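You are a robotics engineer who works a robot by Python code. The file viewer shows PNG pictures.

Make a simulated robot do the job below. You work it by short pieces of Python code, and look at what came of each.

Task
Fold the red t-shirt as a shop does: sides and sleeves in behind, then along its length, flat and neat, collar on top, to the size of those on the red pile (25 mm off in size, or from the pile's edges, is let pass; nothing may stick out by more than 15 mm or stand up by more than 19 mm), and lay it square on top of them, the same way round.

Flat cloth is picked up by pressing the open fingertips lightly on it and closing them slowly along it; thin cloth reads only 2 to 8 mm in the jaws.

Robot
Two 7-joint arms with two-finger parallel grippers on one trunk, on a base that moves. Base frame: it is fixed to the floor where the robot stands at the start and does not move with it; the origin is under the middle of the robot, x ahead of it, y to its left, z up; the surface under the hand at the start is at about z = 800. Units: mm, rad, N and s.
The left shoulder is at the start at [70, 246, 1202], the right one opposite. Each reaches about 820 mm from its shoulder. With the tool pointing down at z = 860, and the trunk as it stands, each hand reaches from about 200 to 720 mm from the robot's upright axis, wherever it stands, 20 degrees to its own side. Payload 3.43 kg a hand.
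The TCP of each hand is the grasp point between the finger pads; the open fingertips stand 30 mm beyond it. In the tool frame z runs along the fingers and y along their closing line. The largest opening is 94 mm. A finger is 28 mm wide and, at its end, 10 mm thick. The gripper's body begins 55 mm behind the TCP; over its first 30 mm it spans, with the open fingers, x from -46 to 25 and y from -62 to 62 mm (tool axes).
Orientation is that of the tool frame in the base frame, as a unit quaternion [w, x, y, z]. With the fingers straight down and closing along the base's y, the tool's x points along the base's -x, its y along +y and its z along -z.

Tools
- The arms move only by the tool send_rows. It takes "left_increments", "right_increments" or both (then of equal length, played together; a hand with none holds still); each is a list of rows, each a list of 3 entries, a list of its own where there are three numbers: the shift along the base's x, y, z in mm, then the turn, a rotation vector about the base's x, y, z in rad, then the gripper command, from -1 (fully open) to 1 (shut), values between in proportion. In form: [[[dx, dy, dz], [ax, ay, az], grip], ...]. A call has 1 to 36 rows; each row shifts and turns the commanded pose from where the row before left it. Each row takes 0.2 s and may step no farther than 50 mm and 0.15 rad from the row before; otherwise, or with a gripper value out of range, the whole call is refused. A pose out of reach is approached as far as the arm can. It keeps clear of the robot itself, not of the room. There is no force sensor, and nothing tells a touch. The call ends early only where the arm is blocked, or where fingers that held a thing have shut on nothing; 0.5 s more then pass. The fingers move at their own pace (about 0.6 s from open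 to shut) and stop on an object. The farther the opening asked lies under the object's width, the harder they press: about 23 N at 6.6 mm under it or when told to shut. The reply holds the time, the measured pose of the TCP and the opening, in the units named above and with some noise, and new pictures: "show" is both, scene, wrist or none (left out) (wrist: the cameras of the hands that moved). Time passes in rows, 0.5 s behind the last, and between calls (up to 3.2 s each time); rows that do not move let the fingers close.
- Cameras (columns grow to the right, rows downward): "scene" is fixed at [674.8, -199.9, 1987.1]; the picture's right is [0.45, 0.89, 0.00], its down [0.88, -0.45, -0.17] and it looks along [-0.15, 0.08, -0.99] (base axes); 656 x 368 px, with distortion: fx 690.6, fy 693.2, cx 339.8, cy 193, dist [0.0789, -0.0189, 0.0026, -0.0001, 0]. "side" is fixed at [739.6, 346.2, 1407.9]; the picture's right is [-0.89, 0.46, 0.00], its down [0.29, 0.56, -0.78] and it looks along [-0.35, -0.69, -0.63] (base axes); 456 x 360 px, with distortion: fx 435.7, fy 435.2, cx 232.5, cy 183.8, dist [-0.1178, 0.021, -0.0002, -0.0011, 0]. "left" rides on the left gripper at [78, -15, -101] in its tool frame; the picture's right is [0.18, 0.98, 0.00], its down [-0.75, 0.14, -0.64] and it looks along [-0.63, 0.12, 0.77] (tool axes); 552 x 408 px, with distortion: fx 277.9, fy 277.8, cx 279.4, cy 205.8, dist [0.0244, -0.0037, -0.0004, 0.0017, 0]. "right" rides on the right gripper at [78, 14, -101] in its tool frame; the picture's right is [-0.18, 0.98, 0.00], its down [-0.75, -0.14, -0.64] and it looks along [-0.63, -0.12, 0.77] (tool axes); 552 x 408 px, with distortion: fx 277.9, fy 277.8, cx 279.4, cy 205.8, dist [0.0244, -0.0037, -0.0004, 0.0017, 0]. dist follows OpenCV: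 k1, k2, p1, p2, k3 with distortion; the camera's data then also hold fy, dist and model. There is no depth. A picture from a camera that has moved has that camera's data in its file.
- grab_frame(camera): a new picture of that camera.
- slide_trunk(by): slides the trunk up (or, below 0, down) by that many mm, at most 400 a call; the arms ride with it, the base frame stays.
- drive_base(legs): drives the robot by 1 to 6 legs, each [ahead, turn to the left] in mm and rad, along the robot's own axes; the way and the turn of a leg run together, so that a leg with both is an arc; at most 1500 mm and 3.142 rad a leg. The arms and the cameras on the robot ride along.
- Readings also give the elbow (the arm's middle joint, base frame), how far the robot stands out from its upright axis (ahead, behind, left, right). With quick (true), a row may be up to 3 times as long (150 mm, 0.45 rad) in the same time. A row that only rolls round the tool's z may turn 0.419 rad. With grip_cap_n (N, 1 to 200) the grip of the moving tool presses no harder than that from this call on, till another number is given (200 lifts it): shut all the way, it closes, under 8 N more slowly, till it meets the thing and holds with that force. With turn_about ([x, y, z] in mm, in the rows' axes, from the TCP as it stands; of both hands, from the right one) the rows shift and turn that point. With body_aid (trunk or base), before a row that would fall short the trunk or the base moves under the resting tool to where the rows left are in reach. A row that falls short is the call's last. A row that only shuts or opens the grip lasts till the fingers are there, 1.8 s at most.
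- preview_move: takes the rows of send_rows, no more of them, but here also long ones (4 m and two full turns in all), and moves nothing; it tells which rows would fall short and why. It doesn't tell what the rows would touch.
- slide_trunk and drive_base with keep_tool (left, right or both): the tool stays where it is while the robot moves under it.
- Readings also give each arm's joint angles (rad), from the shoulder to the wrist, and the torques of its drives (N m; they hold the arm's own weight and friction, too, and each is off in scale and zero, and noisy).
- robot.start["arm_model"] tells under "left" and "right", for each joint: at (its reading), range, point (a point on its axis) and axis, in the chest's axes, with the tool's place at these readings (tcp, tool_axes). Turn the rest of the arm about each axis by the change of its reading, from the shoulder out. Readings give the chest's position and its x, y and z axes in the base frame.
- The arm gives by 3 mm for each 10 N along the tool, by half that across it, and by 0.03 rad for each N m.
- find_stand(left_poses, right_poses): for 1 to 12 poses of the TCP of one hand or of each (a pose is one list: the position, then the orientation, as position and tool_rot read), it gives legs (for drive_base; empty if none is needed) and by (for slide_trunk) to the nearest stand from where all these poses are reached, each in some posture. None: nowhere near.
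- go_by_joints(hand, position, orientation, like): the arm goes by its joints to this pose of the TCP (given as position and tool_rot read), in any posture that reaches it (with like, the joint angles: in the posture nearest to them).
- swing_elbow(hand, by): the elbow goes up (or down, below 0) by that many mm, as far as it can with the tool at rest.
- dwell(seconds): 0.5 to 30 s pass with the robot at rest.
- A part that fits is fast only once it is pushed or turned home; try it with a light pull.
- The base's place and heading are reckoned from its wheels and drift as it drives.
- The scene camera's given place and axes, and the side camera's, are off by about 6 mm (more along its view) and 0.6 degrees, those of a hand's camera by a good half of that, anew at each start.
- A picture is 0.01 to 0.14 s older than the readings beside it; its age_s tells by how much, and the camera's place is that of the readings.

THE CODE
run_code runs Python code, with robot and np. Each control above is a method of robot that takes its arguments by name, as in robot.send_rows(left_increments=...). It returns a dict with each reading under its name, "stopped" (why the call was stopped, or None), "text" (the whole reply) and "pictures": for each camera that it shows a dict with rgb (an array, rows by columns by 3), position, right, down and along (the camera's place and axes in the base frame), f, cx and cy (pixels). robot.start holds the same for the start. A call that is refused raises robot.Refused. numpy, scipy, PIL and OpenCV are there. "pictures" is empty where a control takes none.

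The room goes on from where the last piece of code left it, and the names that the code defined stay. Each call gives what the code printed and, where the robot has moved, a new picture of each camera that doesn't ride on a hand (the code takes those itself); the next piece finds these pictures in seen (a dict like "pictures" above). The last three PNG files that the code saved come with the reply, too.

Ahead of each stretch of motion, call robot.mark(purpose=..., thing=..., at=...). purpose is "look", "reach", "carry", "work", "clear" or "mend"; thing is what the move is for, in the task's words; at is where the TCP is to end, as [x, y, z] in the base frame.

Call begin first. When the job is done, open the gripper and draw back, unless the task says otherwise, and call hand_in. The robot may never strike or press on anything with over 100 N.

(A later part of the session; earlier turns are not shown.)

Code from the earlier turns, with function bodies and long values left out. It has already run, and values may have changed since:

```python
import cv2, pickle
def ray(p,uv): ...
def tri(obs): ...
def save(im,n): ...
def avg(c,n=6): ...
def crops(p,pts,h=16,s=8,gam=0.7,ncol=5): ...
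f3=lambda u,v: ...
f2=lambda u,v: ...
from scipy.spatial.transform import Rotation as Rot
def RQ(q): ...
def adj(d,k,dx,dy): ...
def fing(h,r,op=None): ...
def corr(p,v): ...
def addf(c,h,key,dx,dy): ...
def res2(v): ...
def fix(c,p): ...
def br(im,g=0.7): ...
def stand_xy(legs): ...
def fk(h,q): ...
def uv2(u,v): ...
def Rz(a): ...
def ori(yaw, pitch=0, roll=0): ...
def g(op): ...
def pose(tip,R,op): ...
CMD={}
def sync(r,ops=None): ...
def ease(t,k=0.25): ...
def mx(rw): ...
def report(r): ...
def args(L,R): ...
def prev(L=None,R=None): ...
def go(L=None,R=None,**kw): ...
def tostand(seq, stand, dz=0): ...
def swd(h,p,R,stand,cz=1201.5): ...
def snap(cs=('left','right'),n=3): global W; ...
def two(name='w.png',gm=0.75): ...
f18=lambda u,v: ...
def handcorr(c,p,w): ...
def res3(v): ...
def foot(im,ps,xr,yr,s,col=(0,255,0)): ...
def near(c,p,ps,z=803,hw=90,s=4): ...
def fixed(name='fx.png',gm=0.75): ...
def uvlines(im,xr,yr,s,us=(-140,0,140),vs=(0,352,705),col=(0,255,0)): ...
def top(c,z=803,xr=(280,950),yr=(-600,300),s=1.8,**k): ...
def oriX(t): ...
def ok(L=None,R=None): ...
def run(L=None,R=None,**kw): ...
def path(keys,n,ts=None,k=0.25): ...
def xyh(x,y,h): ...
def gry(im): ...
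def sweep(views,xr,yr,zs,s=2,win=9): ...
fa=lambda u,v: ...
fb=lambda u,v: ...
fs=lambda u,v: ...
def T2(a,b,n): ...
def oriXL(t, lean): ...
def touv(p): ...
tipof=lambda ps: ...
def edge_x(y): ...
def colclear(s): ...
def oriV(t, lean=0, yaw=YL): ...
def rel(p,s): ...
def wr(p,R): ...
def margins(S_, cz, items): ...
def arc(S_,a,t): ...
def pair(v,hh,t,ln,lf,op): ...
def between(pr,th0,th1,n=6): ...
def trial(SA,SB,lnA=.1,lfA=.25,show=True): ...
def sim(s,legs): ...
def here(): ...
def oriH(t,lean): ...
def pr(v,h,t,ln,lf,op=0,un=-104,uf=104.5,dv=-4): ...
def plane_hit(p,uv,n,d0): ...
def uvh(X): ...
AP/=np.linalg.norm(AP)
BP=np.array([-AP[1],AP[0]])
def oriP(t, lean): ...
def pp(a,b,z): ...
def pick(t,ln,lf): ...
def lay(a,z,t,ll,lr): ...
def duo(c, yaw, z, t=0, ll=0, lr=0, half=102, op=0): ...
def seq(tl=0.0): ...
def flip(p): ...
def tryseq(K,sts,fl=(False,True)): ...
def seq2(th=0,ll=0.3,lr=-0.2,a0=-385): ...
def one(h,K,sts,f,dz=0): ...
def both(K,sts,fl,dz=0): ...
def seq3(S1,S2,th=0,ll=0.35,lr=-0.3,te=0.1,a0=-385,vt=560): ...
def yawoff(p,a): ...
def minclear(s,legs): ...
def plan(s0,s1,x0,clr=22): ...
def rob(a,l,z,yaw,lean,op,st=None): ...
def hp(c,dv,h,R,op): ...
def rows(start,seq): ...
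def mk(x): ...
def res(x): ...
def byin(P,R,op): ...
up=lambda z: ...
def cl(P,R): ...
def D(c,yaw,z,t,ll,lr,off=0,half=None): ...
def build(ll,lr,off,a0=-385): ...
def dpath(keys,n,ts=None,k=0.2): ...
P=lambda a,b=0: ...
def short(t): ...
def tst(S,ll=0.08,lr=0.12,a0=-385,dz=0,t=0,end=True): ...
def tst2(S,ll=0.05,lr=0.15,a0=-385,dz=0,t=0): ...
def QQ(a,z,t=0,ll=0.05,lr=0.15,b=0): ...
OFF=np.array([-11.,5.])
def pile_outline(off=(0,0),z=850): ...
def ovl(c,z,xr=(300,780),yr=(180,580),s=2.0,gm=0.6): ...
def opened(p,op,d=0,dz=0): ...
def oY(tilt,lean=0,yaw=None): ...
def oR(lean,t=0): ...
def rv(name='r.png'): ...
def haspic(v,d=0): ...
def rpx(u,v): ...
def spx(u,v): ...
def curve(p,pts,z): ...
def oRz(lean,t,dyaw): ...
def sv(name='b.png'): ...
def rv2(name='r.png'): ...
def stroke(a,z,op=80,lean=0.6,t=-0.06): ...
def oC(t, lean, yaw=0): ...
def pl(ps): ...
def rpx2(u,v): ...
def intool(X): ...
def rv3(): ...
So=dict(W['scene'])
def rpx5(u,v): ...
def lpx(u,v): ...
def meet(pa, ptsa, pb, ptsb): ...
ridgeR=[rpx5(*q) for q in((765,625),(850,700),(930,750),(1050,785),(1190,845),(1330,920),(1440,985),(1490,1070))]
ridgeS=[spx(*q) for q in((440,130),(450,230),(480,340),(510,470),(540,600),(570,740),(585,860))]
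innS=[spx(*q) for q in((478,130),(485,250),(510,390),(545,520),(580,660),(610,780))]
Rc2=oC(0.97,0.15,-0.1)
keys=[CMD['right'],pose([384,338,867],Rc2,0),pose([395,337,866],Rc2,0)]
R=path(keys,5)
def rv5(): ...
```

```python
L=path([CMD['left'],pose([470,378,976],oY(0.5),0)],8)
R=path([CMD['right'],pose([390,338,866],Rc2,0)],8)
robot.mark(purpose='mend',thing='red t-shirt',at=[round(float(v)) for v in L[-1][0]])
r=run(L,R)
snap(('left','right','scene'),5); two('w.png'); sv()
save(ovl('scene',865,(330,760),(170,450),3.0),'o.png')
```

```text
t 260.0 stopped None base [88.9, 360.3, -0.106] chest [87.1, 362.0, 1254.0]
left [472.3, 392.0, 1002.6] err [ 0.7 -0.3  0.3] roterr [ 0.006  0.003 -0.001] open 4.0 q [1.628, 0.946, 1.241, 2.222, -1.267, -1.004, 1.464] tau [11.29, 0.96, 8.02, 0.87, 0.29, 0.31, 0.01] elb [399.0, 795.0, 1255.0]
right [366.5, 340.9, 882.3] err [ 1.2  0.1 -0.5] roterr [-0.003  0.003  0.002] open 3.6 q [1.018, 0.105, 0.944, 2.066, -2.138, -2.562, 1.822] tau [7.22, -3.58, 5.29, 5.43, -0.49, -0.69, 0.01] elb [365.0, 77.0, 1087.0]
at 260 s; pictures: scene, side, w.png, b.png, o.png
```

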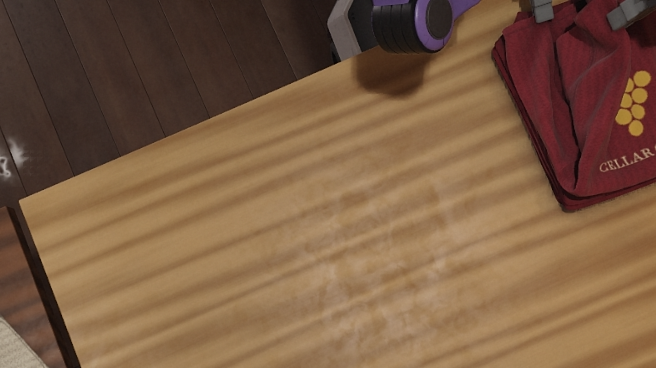

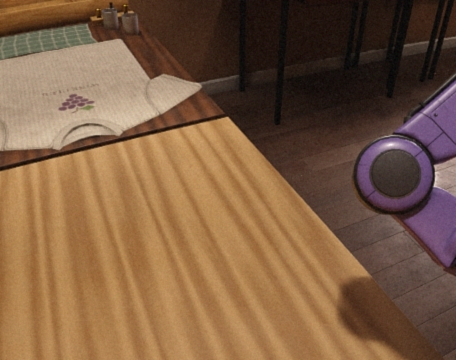

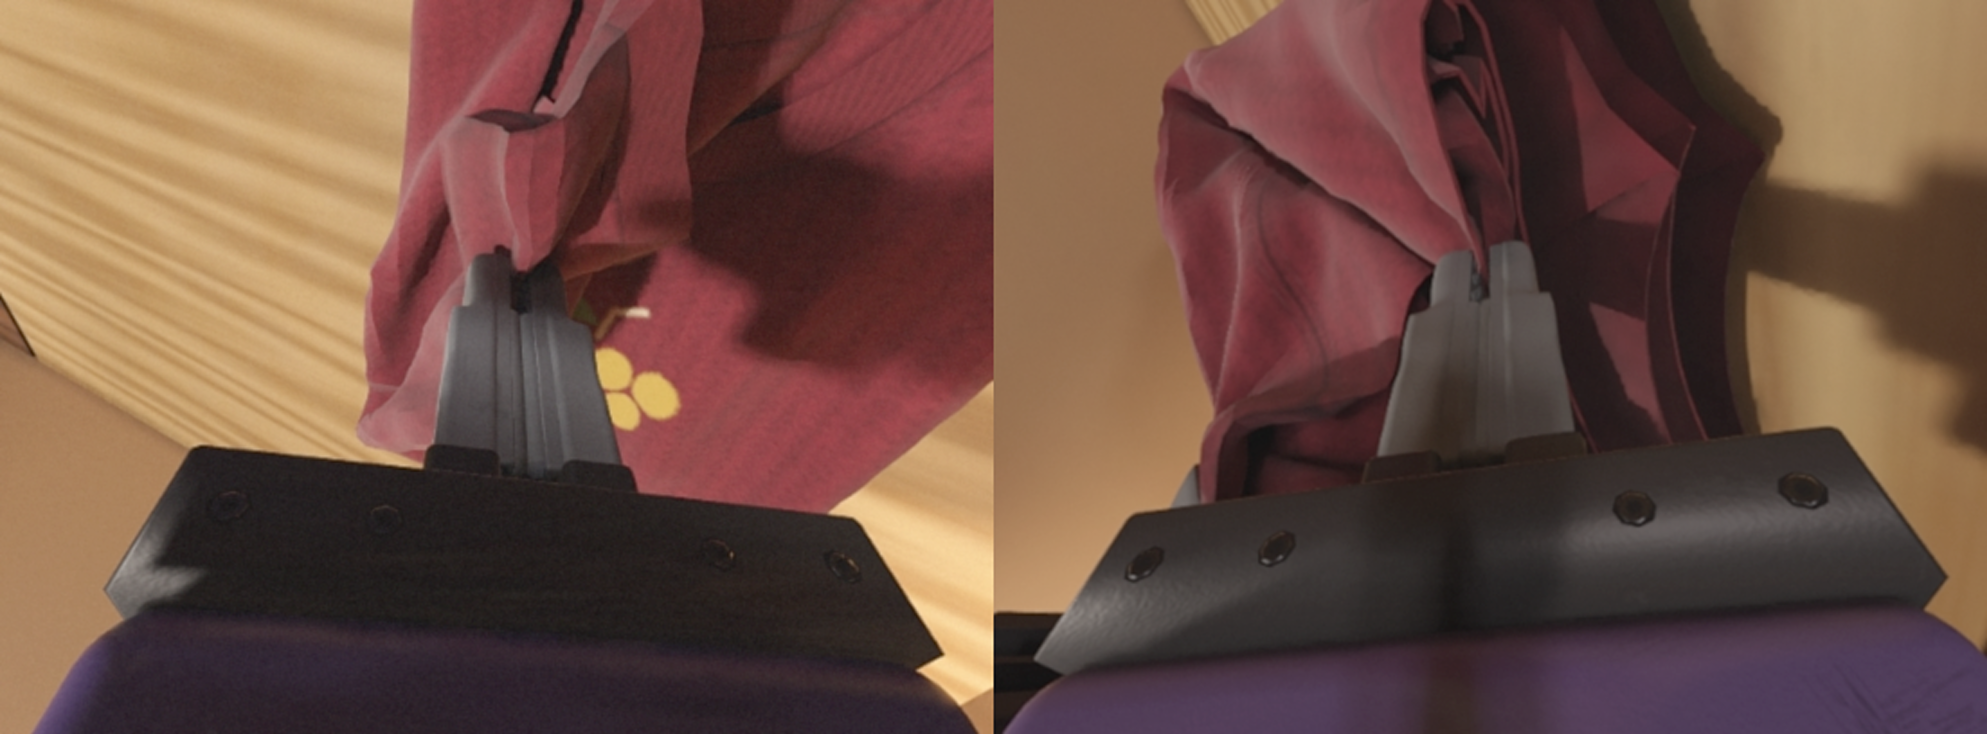

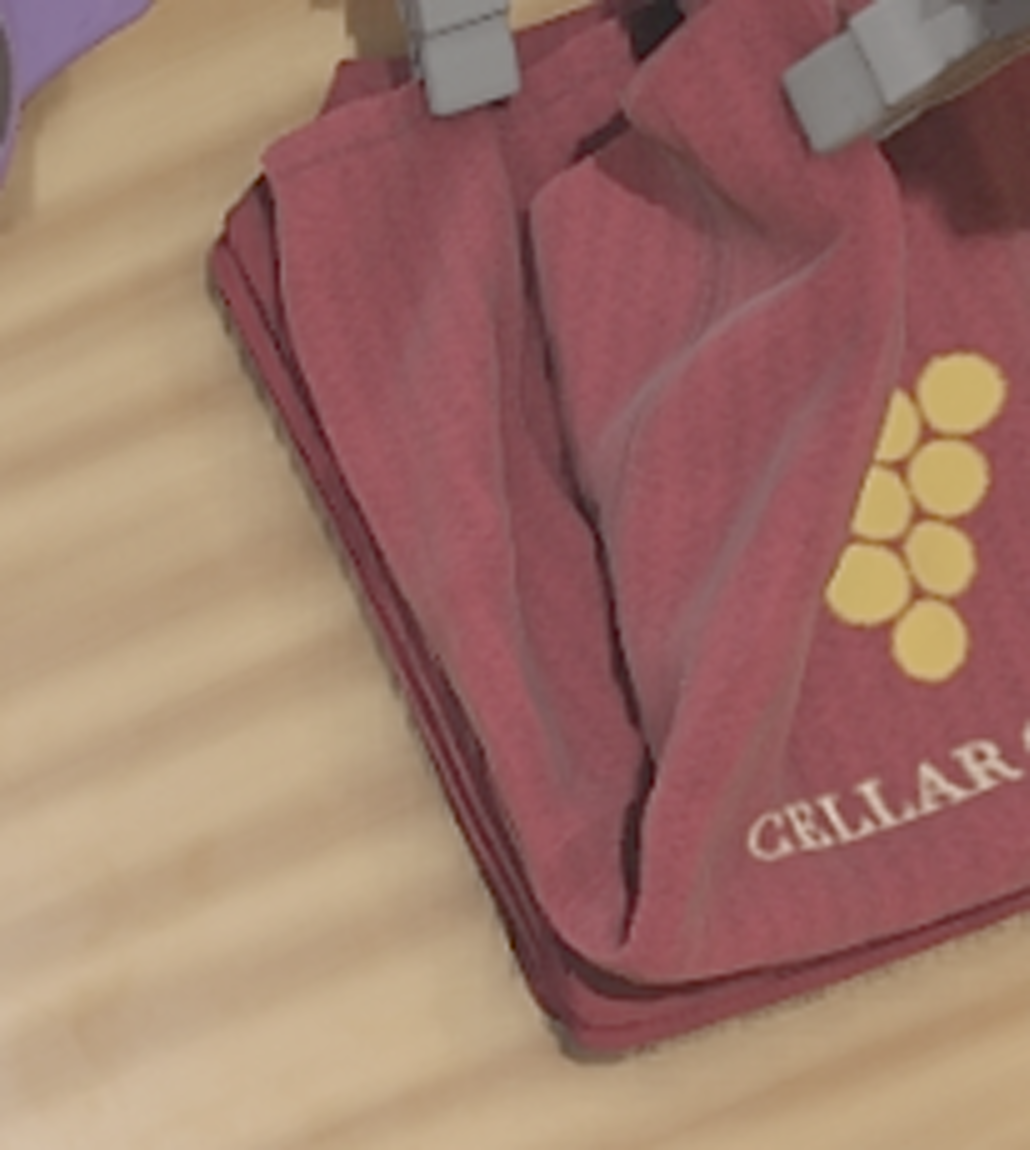

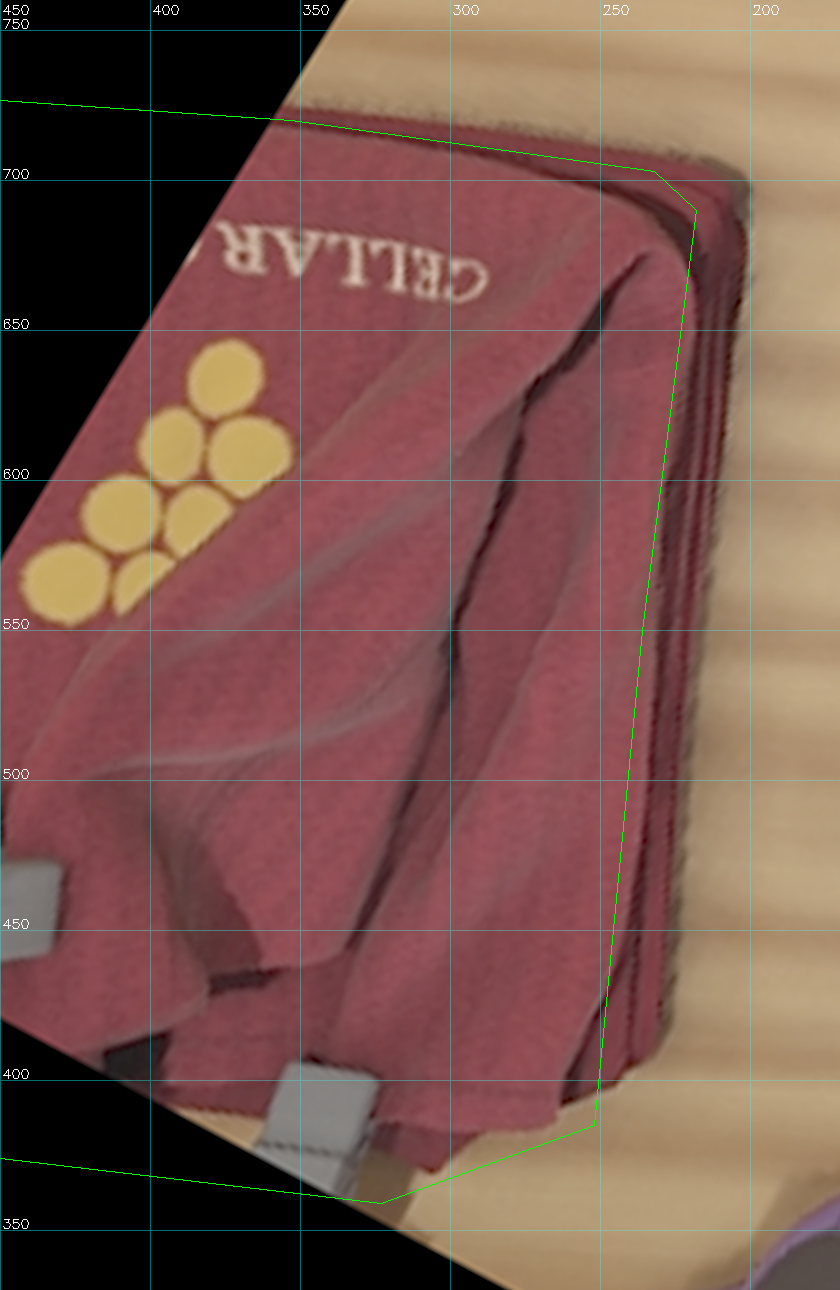

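```python
snap(('left','right','scene'),12)
def enh(im,lo=2,hi=98):
    g_=im[...,0].astype(float); m=(im[...,0].astype(float)>1.5*im[...,1]); a,b=np.percentile(g_[m],[lo,hi])
    return np.clip((g_-a)/(b-a)*255,0,255).astype(np.uint8)[...,None].repeat(3,-1)
save(cv2.resize(enh(W['scene']['rgb'][0:230,450:656],8,99.5),None,fx=5,fy=5,interpolation=cv2.INTER_CUBIC),'b.png')
rv5()
save(cv2.resize(br(W['left']['rgb'][0:270,190:440],0.6),None,fx=4.5,fy=4.5,interpolation=cv2.INTER_CUBIC),'l.png')
```

```text
at 260 s; pictures: b.png, r.png, l.png
```

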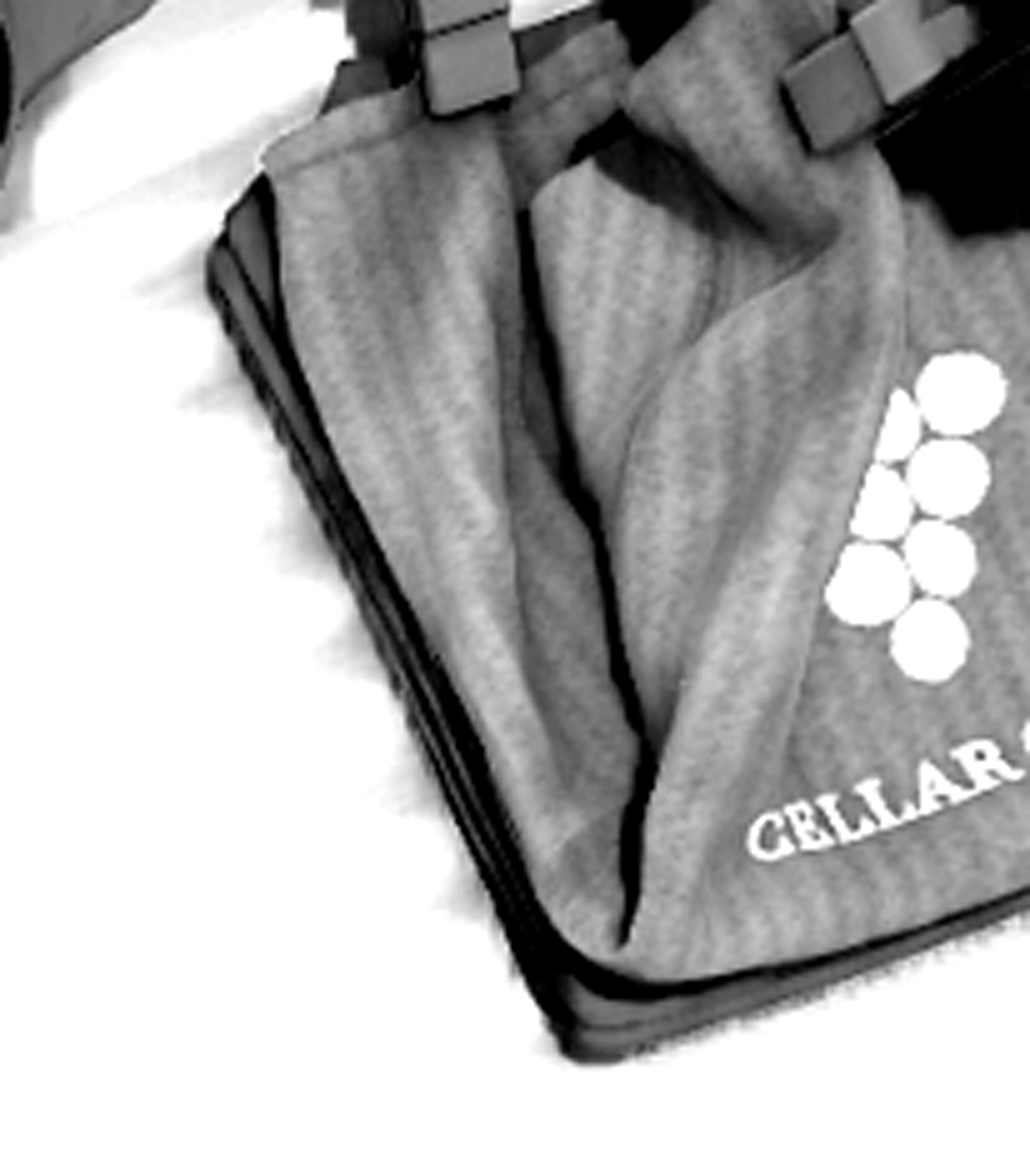

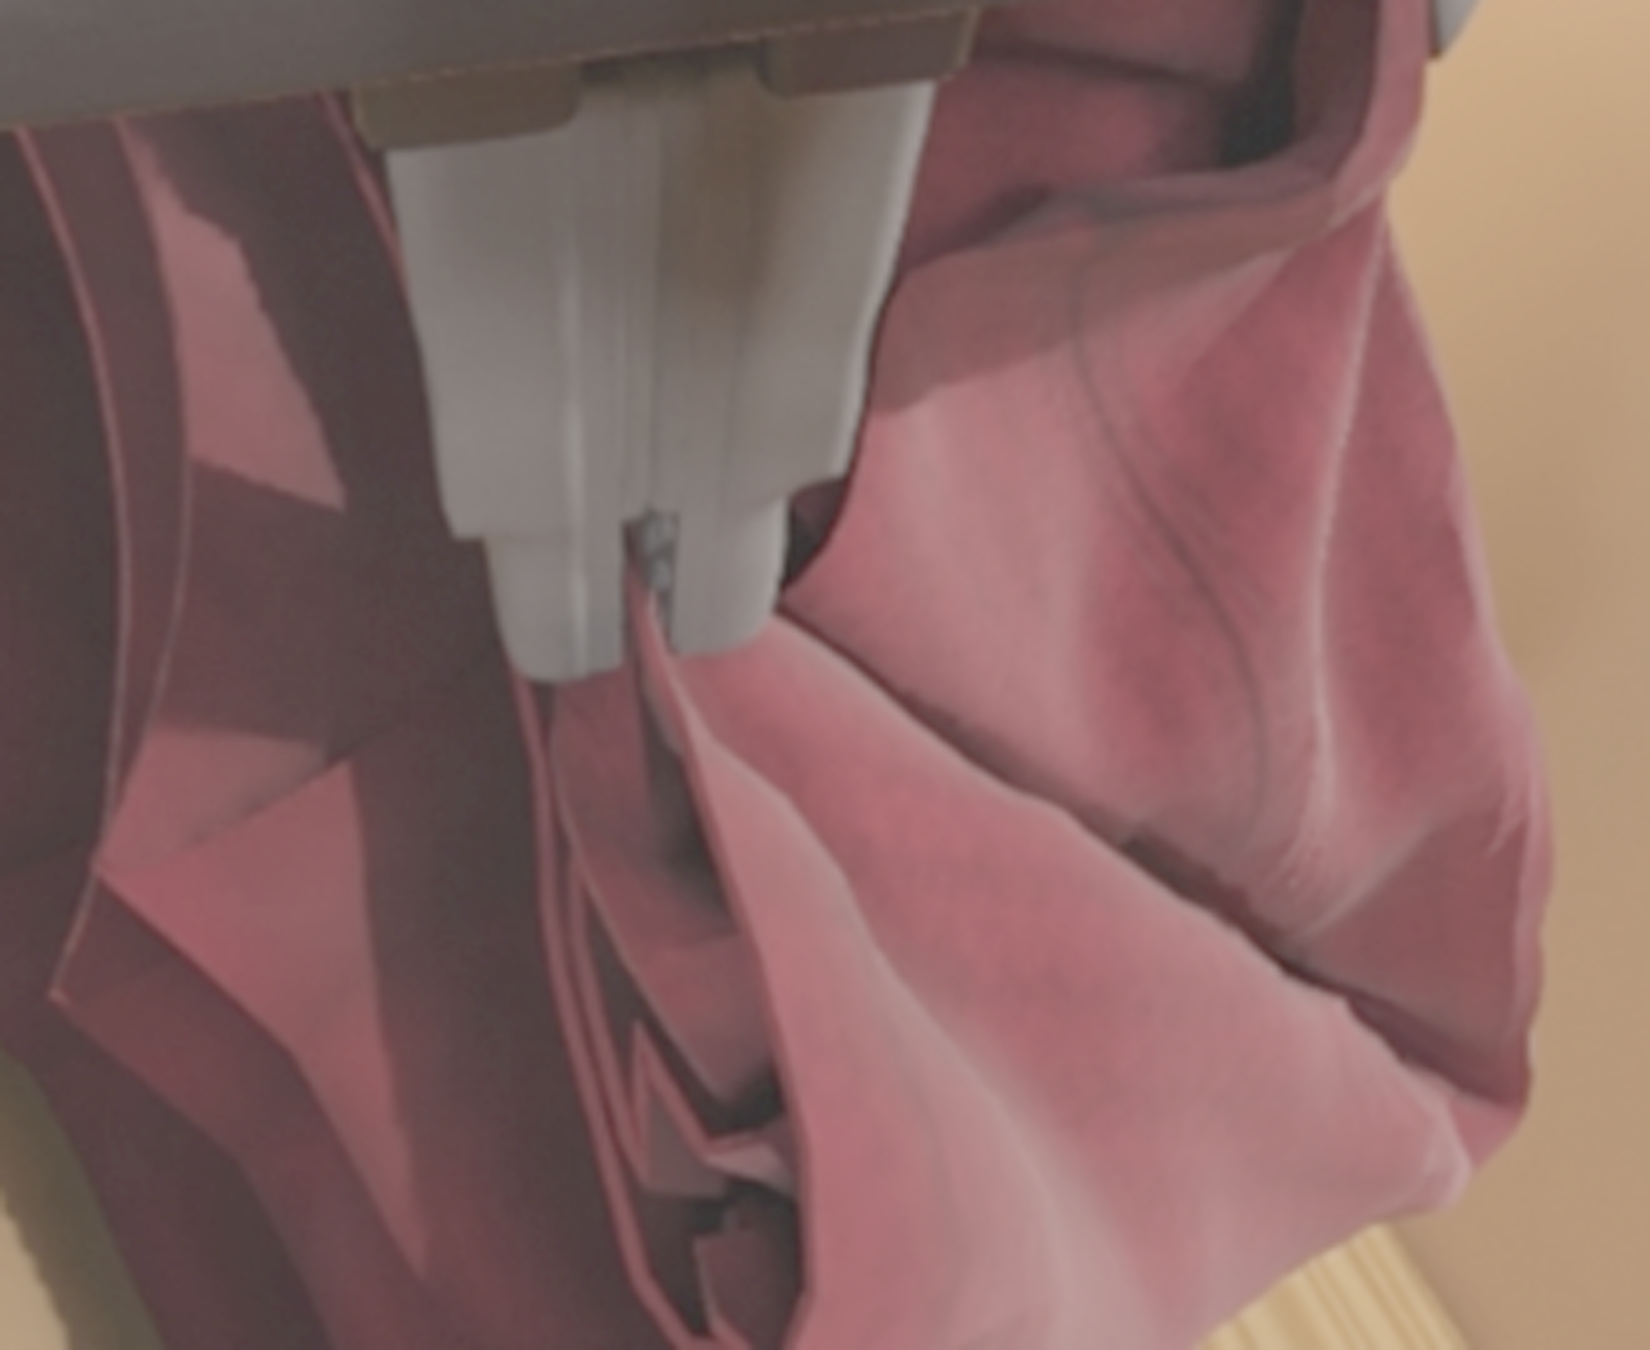

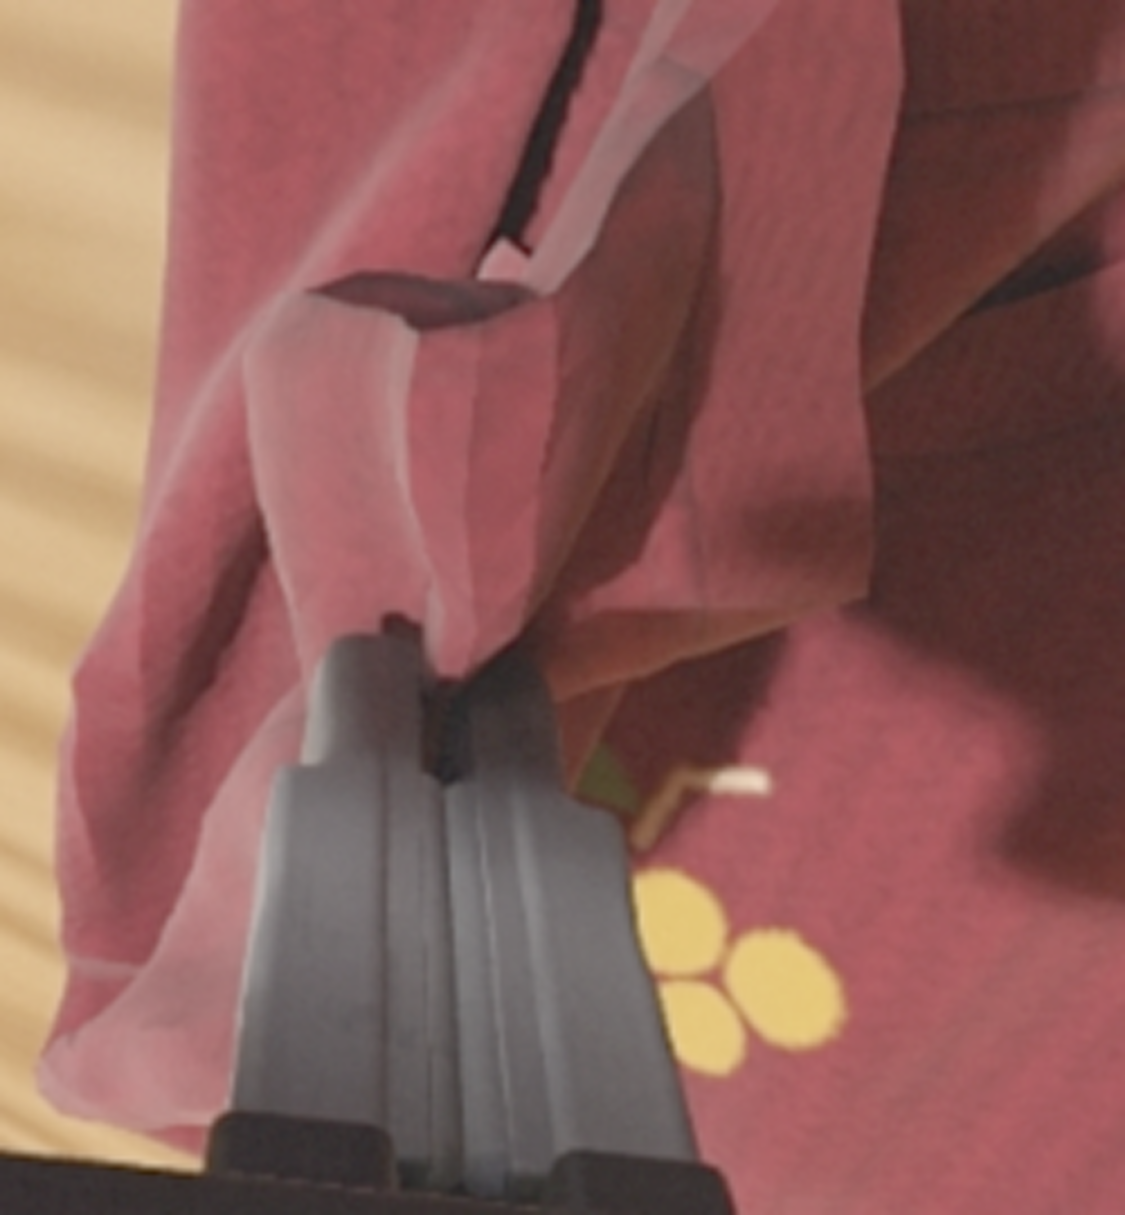

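```python
So=dict(W['scene']); So['position']=np.array(So['position'])+np.r_[OFF,0]
ridgeR=[rpx5(*q) for q in((775,612),(870,690),(980,770),(1060,810),(1150,875),(1250,950),(1340,1000),(1420,1080),(1470,1170))]
ridgeS=[spx(*q) for q in((490,200),(488,300),(495,400),(505,500),(512,600),(530,700),(560,790))]
meet(So,ridgeS,W['right'],ridgeR)
print('left crest')
ridgeL=[lpx(*q) for q in((480,20),(400,150),(300,280),(210,400),(150,520),(110,620),(75,680))]
meet(W['left'],ridgeL,W['right'],ridgeR)
print('inner edge by left+scene')
innL=[lpx(*q) for q in((578,0),(545,100),(495,230))]
innS=[spx(*q) for q in((500,110),(512,200),(522,300),(520,420),(560,490),(590,540))]
meet(W['left'],innL,So,innS)
for q in innS: print(np.round(plane_hit(So,q,np.array([0,0,1.]),860)))
```

```text
[426. 328. 871.] 0.2
[457. 307. 876.] 0.0
[489. 290. 882.] 0.0
[520. 274. 885.] 0.0
[551. 257. 889.] 0.0
[582. 246. 888.] 0.1
[612. 241. 885.] 0.2
left crest
[404. 329. 874.] 11.7
[421. 320. 875.] 0.4
[443. 304. 880.] 0.4
[466. 287. 886.] 0.1
[492. 274. 889.] 0.4
[516. 264. 891.] 0.2
[534. 253. 892.] 0.1
inner edge by left+scene
[399. 347. 871.] 1.0
[412. 342. 868.] 0.3
[432. 335. 866.] 0.2
[397. 352. 860.]
[427. 339. 860.]
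[459. 325. 860.]
[495. 303. 860.]
[522. 302. 860.]
[542. 302. 860.]
at 260 s; pictures: none, as the robot has not moved
```

```python
Pl=tipof(CMD['right'])+1.8*Rc2.apply([0,1,0])
R=[byin(Pl+[1,0,-2],Rc2,12),byin(Pl+[0,0,-3],Rc2,22),byin(Pl+[-8,0,-4],Rc2,26),byin(Pl+[-22,0,-4],Rc2,28)]
k0=byin(Pl+[-36,-3,-2],Rc2,30)
Rs2=oRz(0.45,-0.03,-0.1)
keys=[k0,pose([347,290,890],oC(0.97,0.3,-0.03),34),pose([385,240,900],oC(0.95,0.4),45),pose([460,225,912],oC(0.7,0.4),70),pose([505,235,925],oC(0.15,0.45,-0.05),90)]
R+=[k0]+path(keys,17,ts=[0,0.2,0.4,0.62,1],k=0.1)
prev(None,R)
robot.mark(purpose='mend',thing='red t-shirt',at=[round(float(v)) for v in R[-1][0]])
r=run(None,R)
snap(('left','right','scene'),5); two('w.png'); rv2()
save(cv2.resize(enh(W['scene']['rgb'][0:230,450:656],8,99.5),None,fx=5,fy=5,interpolation=cv2.INTER_CUBIC),'b.png')
```

```text
{'right_increments': (np.float64(28.9), np.float64(0.097))} every row is in reach
t 265.3 stopped None base [88.9, 360.3, -0.106] chest [87.0, 362.1, 1253.6]
left [472.5, 392.0, 1002.8] err [ 0.9 -0.3  0.5] roterr [ 0.006  0.003 -0.001] open 4.0 q [1.628, 0.946, 1.241, 2.222, -1.267, -1.004, 1.464] tau [10.44, 0.83, 7.79, 1.04, 0.19, 0.4, 0.06] elb [399.0, 795.0, 1255.0]
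right [499.0, 223.2, 951.7] err [ 0.5  0.2 -0. ] roterr [-0.001 -0.001 -0.004] open 88.4 q [2.269, 0.264, 0.351, 2.133, -2.876, 0.0, 1.393] tau [13.14, -0.49, 3.44, -2.36, 0.0, 0.04, 0.09] elb [355.0, 19.0, 1414.0]
at 266 s; pictures: scene, side, w.png, r.png, b.png
```

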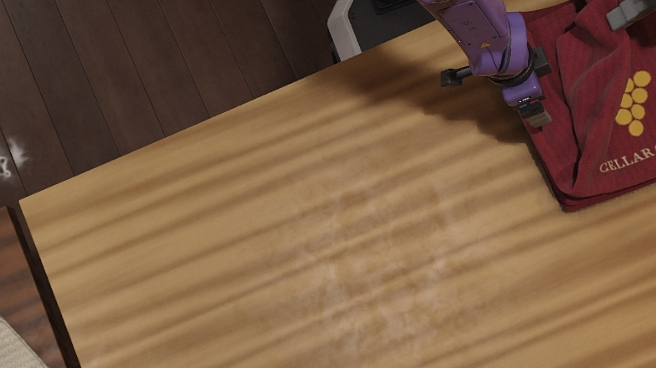

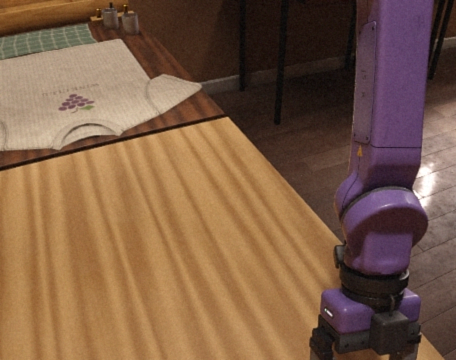

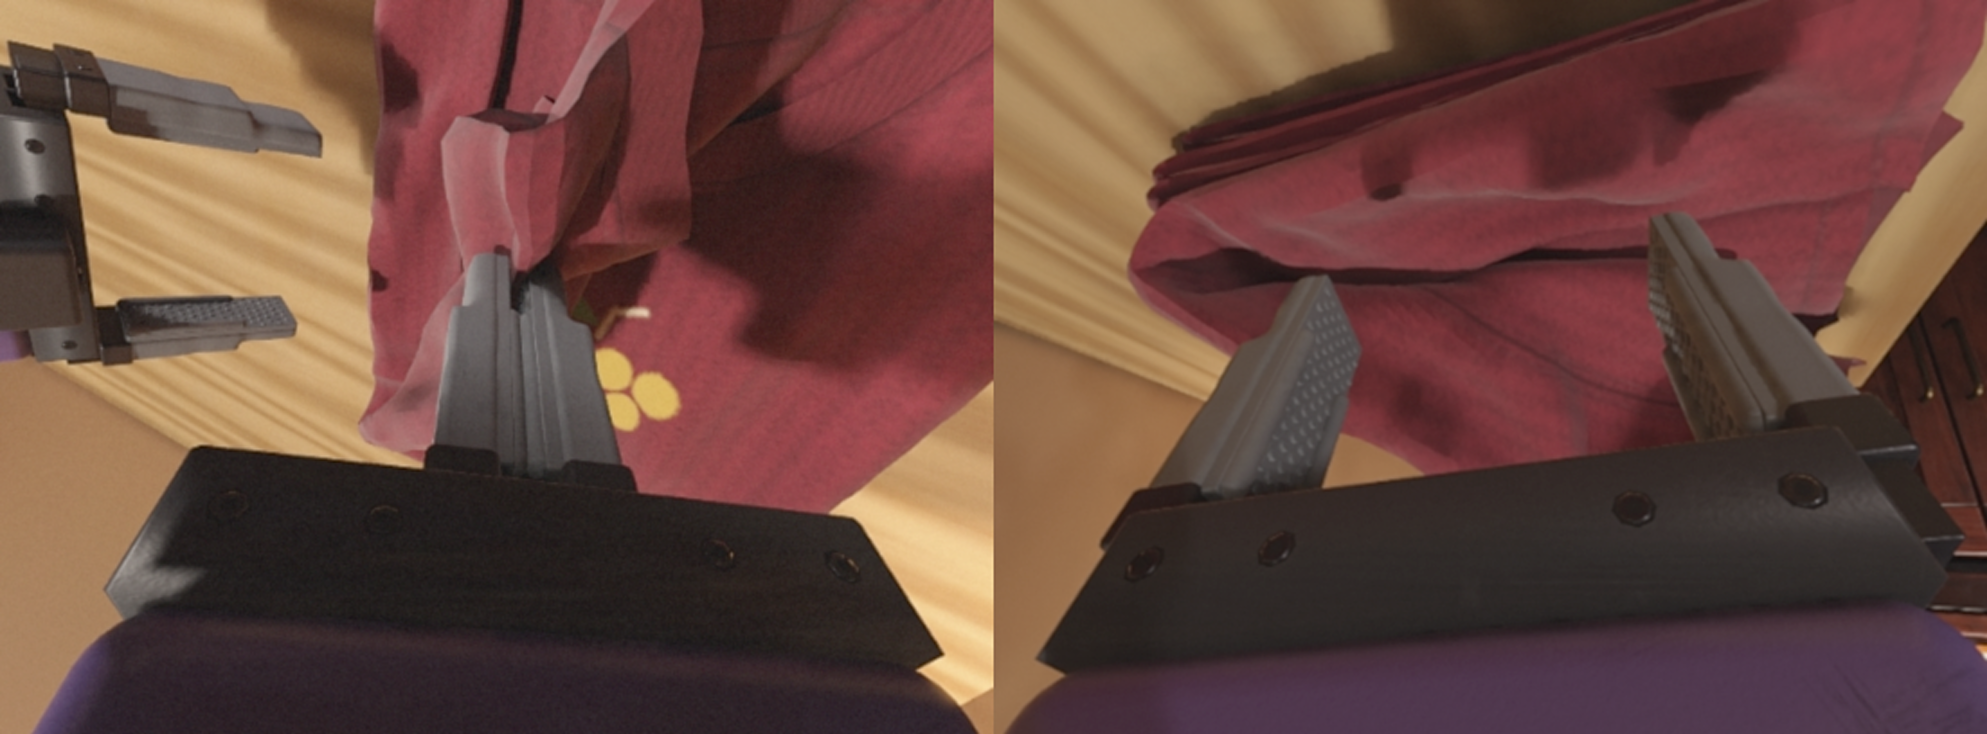

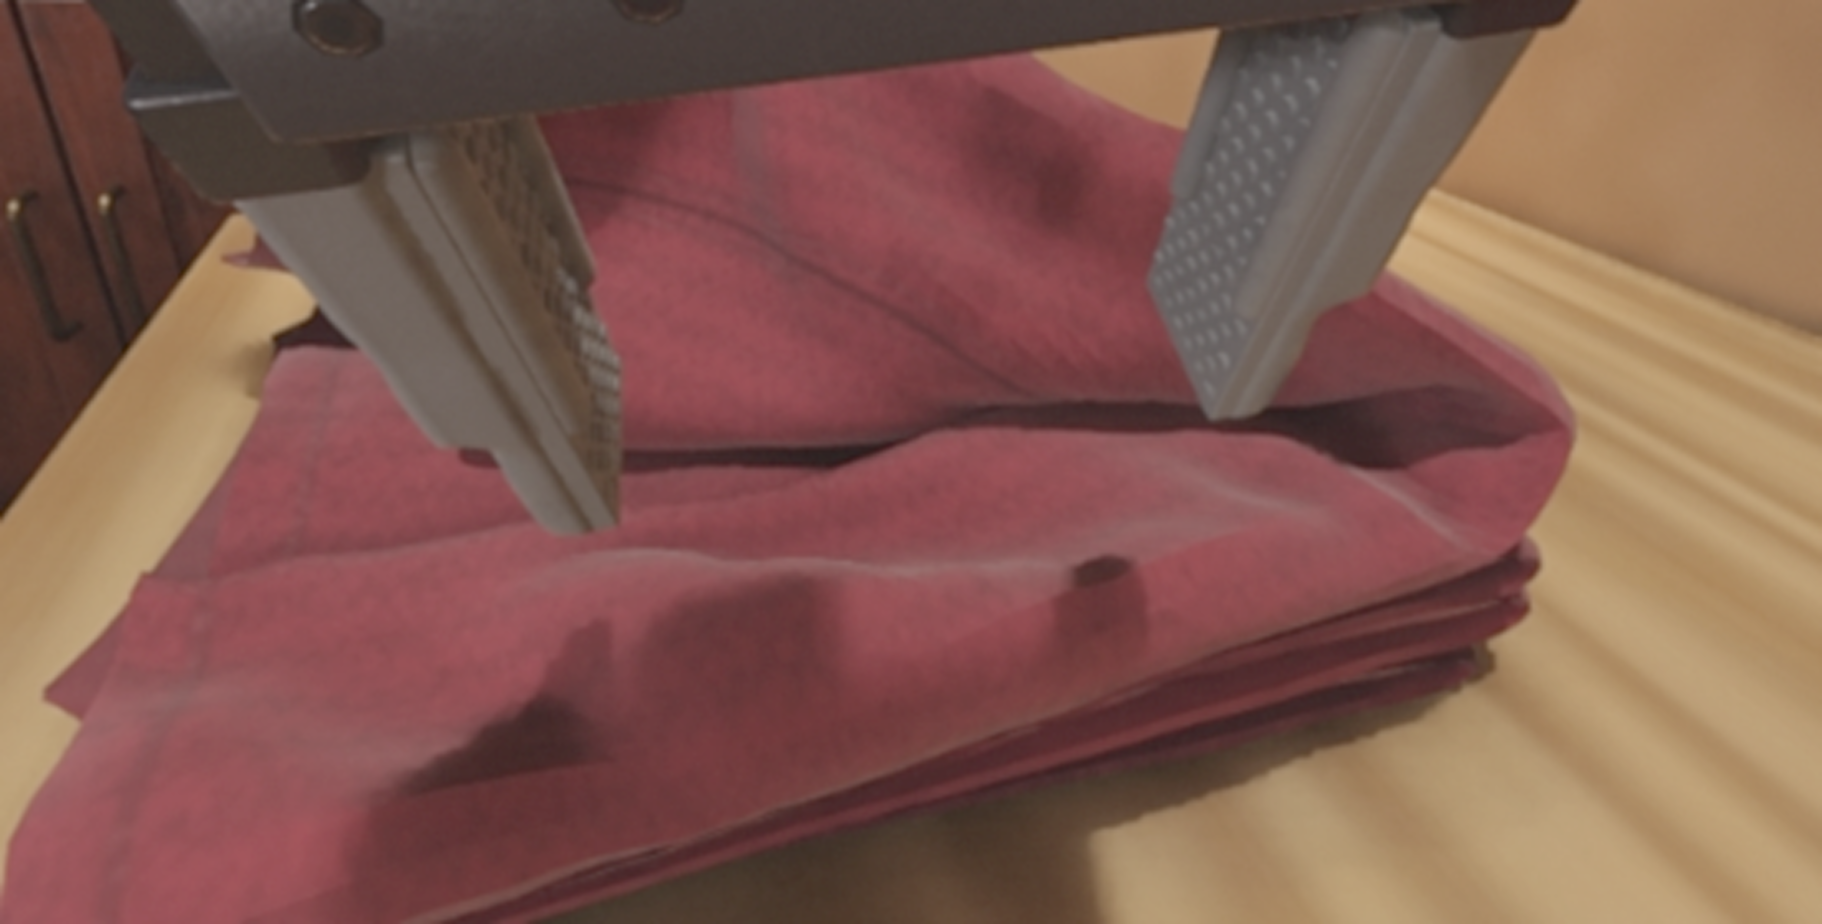

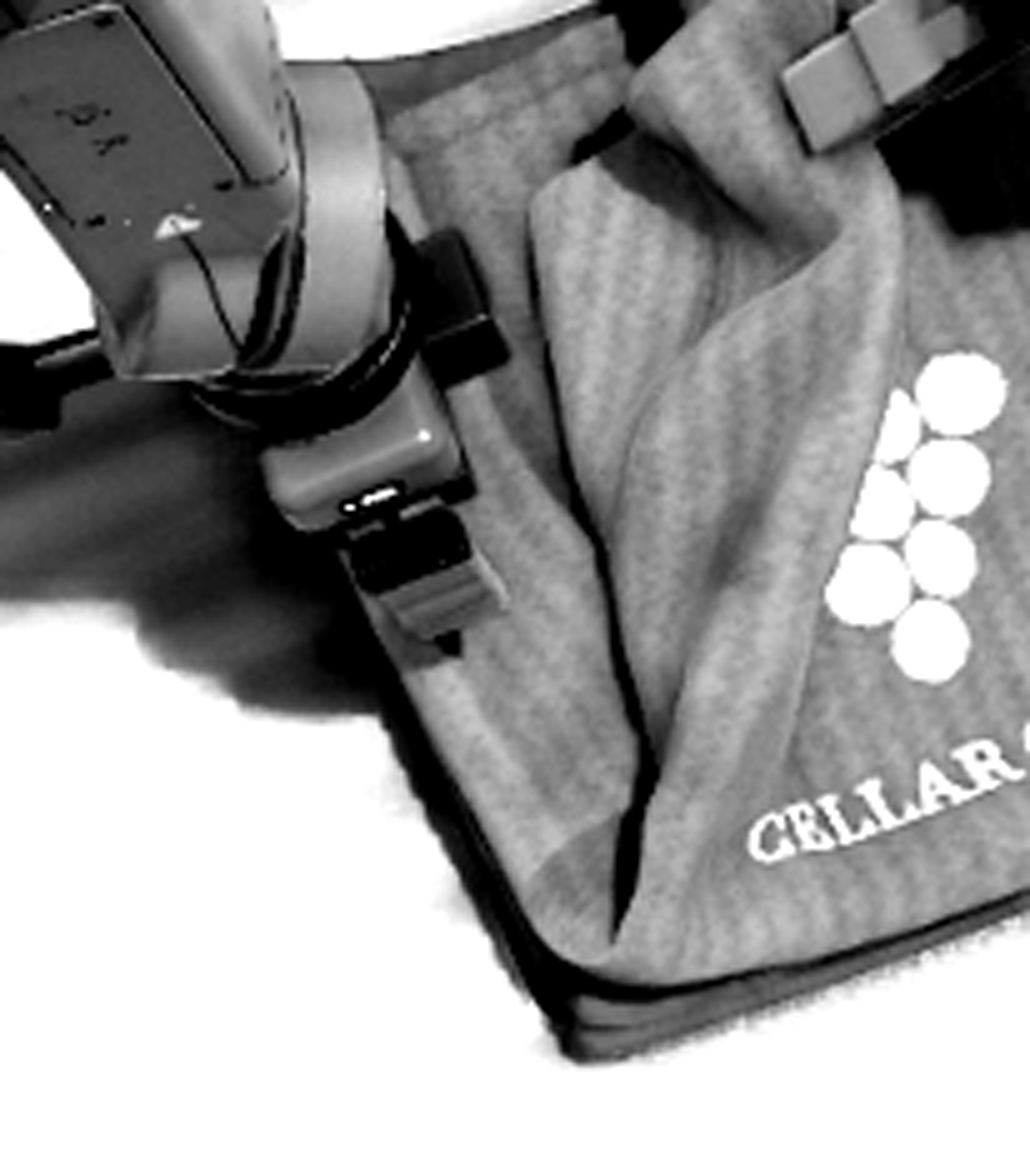

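```python
So=dict(W['scene']); So['position']=np.array(So['position'])+np.r_[OFF,0]
innR=[rpx2(*q) for q in((143,573),(215,577),(350,552),(490,528),(640,505),(790,475),(930,432),(1000,425),(1270,435))]
innS=[spx(*q) for q in((385,125),(420,200),(490,400),(520,450),(560,500),(595,550),(610,640),(640,740))]
meet(So,innS,W['right'],innR)
print('corner',tri([(W['right'],rpx2(143,573)),(So,spx(385,125))]))
print('outer edge')
outL=[( (u+0.5)/1.8-0.5,(v+0.5)/1.8-0.5) for u,v in((376,10),(376,100),(373,190),(369,250),(371,330),(372,385))]
outR=[rpx2(*q) for q in((330,924),(520,875),(700,825),(900,760),(1100,690),(1300,625),(1500,555))]
meet(W['left'],outL,W['right'],outR)
save(np.hstack([ovl('scene',860,(330,760),(170,450),3.0),ovl('right',860,(330,760),(170,450),3.0)]),'o.png')
```

```text
[382. 317. 855.] 0.3
[411. 314. 856.] 0.2
[486. 295. 867.] 0.4
[505. 295. 866.] 0.2
[526. 298. 866.] 0.4
[546. 299. 866.] 0.4
[575. 287. 869.] 1.3
[608. 280. 865.] 0.7
corner (array([379.88726835, 312.43806555, 863.12418677]), [array([-8.8,  2.5]), array([-1.9, -1.9])])
outer edge
[413. 234. 850.] 8.2
[452. 230. 850.] 0.5
[501. 225. 853.] 0.5
[540. 222. 858.] 0.5
[602. 220. 860.] 0.7
[653. 218. 863.] 0.3
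at 266 s; pictures: o.png
```

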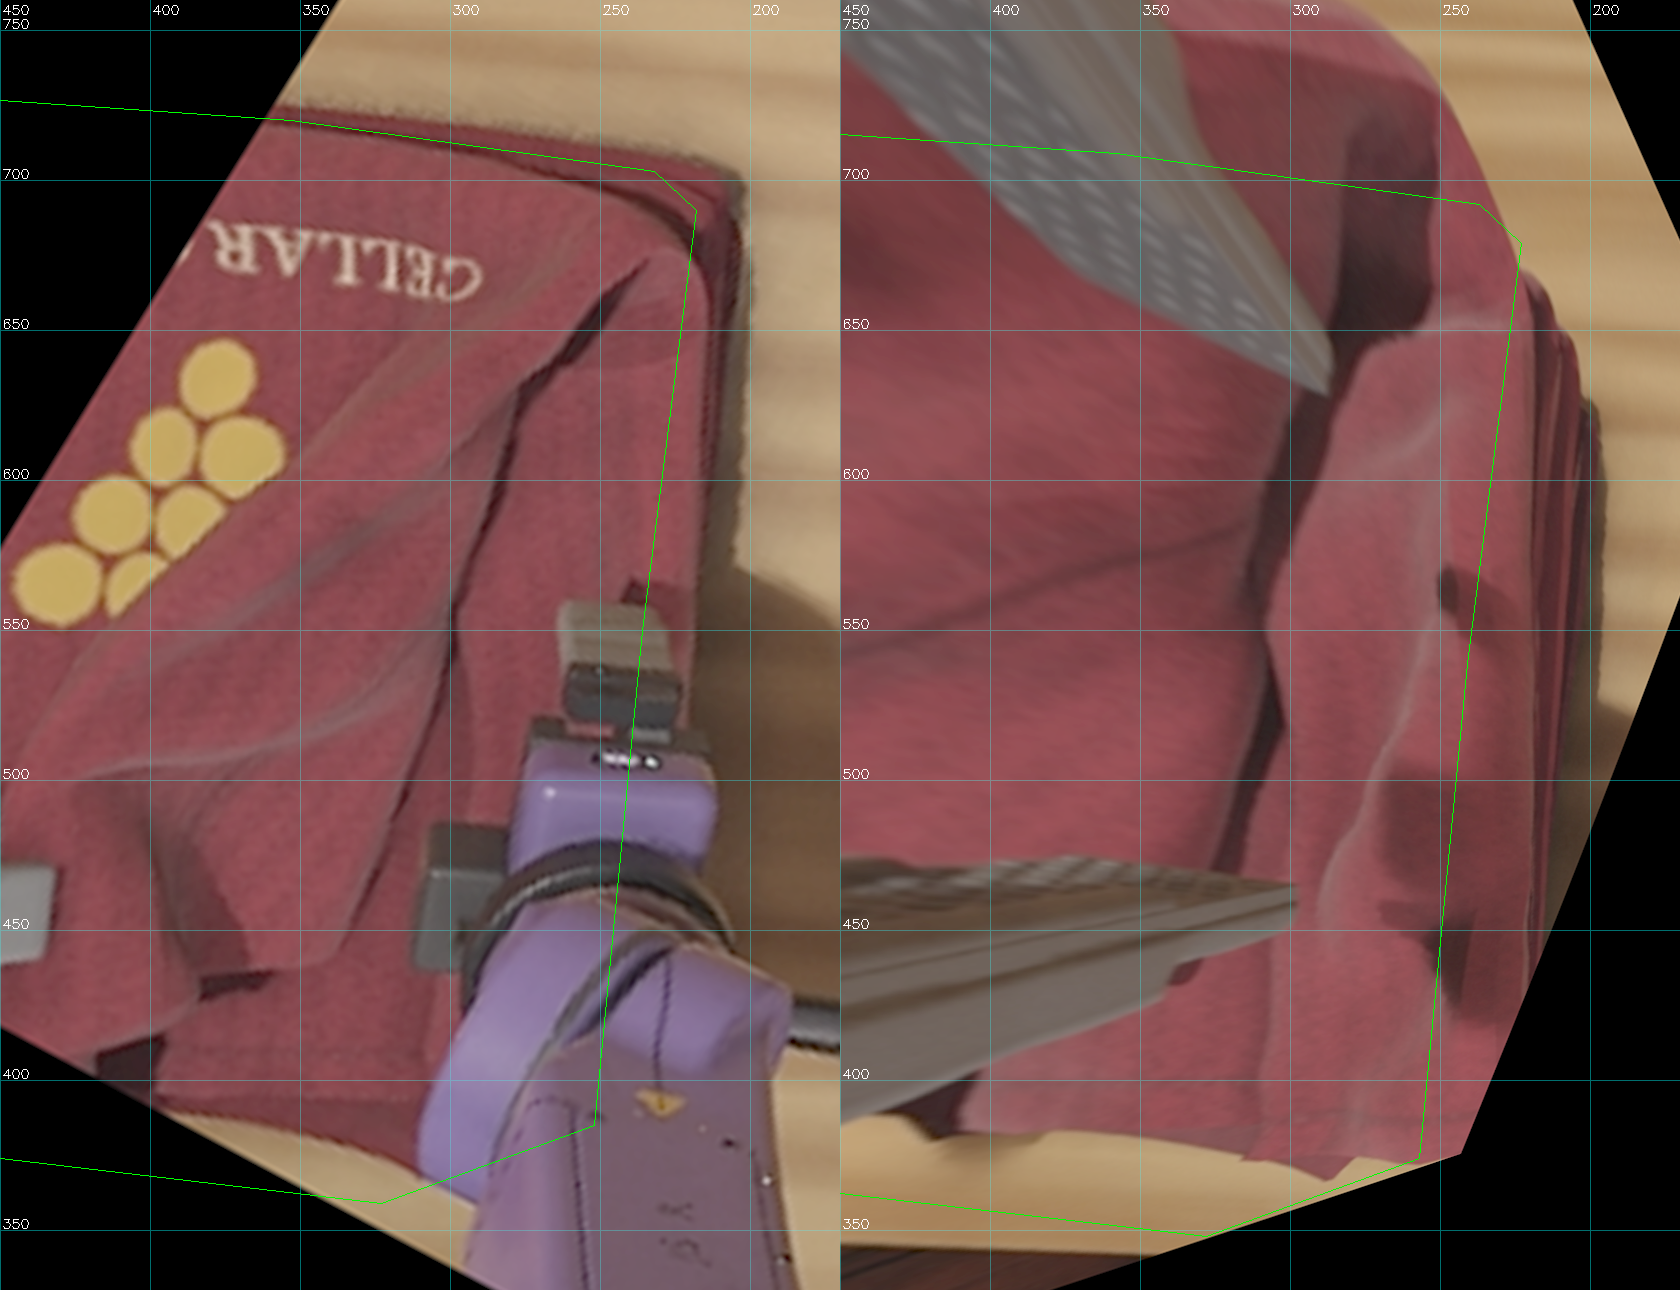

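```python
def byout(P_,R_,op): return pose(np.array(P_,float)+op/2*R_.apply([0,1,0]),R_,op)
Ry=oY(-0.1)
PinR=np.array([538,286,0.])
keysR=[CMD['right'],pose([528,250,915],Rz(-0.8)*oR(0.22),60),byin(PinR+up(885),Ry,38),byin(PinR+up(848),Ry,38)]
R=path(keysR,17,ts=[0,0.4,0.8,1],k=0.15)
L=path([CMD['left'],pose([503,410,975],oY(0.6),0)],9); L+=[L[-1]]*(len(R)-len(L))
ex=[byin(PinR+up(848),Ry,0),byin(PinR+up(870),Ry,0),byout(PinR+up(848),Ry,40),pose([440,280,890],Ry,38),pose([440,280,845],Ry,38)]
prev(L,R); prev(L+[L[-1]]*5,R+ex)
```

```text
{'left_increments': (np.float64(7.1), np.float64(0.015)), 'right_increments': (np.float64(12.9), np.float64(0.18))} right hand would fall short: row 8, 9, 10, 11, 12, 13, 14, 15, 16, 17 (row 8: the arm would meet the robot's body; short by 2.0 mm and 0.07 rad; another posture of the arm reaches the last pose; with body_aid the robot looks for a place from which the rows are in reach)
{'left_increments': (np.float64(7.1), np.float64(0.015)), 'right_increments': (np.float64(111.0), np.float64(0.18))} right hand would fall short: row 8, 9, 10, 11, 12, 13, 14, 15, 16, 17, 18, 19, 20, 21, 22 (row 8: the arm would meet the robot's body; short by 2.0 mm and 0.07 rad; another posture of the arm reaches the last pose; with body_aid the robot looks for a place from which the rows are in reach)
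at 266 s; pictures: scene, side
```

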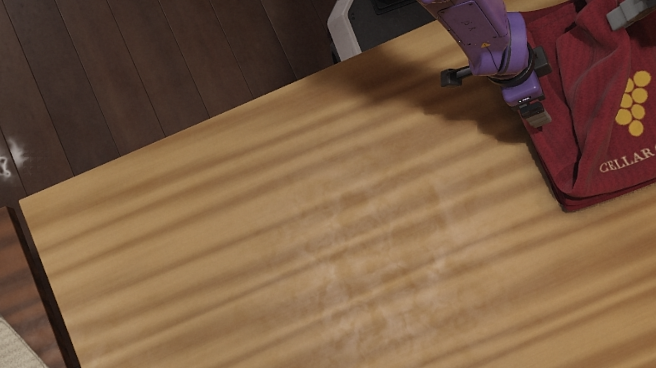

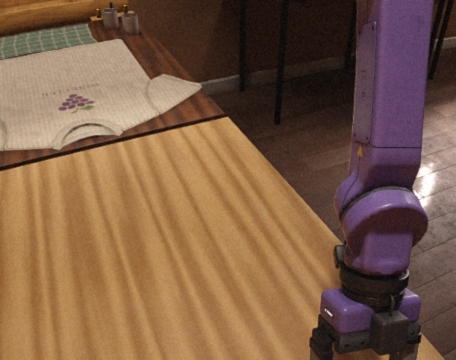

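```python
def tiltyaw(t,lean,yaw): return Rot.from_rotvec(np.r_[lean*AP,0])*Rot.from_rotvec(np.r_[-t*BP,0])*Rz(yaw)*oR(0)
print(np.round((tiltyaw(0,0.1,-np.pi/2)*Ry.inv()).as_rotvec(),3))
for t1,l1,t2,l2 in((0.3,0.4,0.3,0.15),(0.4,0.4,0.35,0.1),(0.45,0.35,0.3,0.05),(0.3,0.25,0.15,0.1),(0.5,0.45,0.5,0.1)):
    keysR=[CMD['right'],pose([515,238,922],tiltyaw(t1,l1,-0.4),75),pose([526,250,915],tiltyaw(t2,l2,-0.95),55),byin(PinR+up(890),Ry,38),byin(PinR+up(848),Ry,38)]
    R=path(keysR,22,ts=[0,0.25,0.52,0.85,1],k=0.1)
    a=args(None,R); tx=robot.preview_move(**a)['text']; print(t1,l1,t2,l2,mx(a['right_increments']),tx[:200])
```

```text
[ 0. -0.  0.]
0.3 0.4 0.3 0.15 (np.float64(15.2), np.float64(0.138)) every row is in reach
0.4 0.4 0.35 0.1 (np.float64(15.2), np.float64(0.144)) every row is in reach
0.45 0.35 0.3 0.05 (np.float64(15.2), np.float64(0.141)) every row is in reach
0.3 0.25 0.15 0.1 (np.float64(15.2), np.float64(0.13)) every row is in reach
0.5 0.45 0.5 0.1 (np.float64(15.2), np.float64(0.163)) every row is in reach
at 266 s; pictures: scene, side
```

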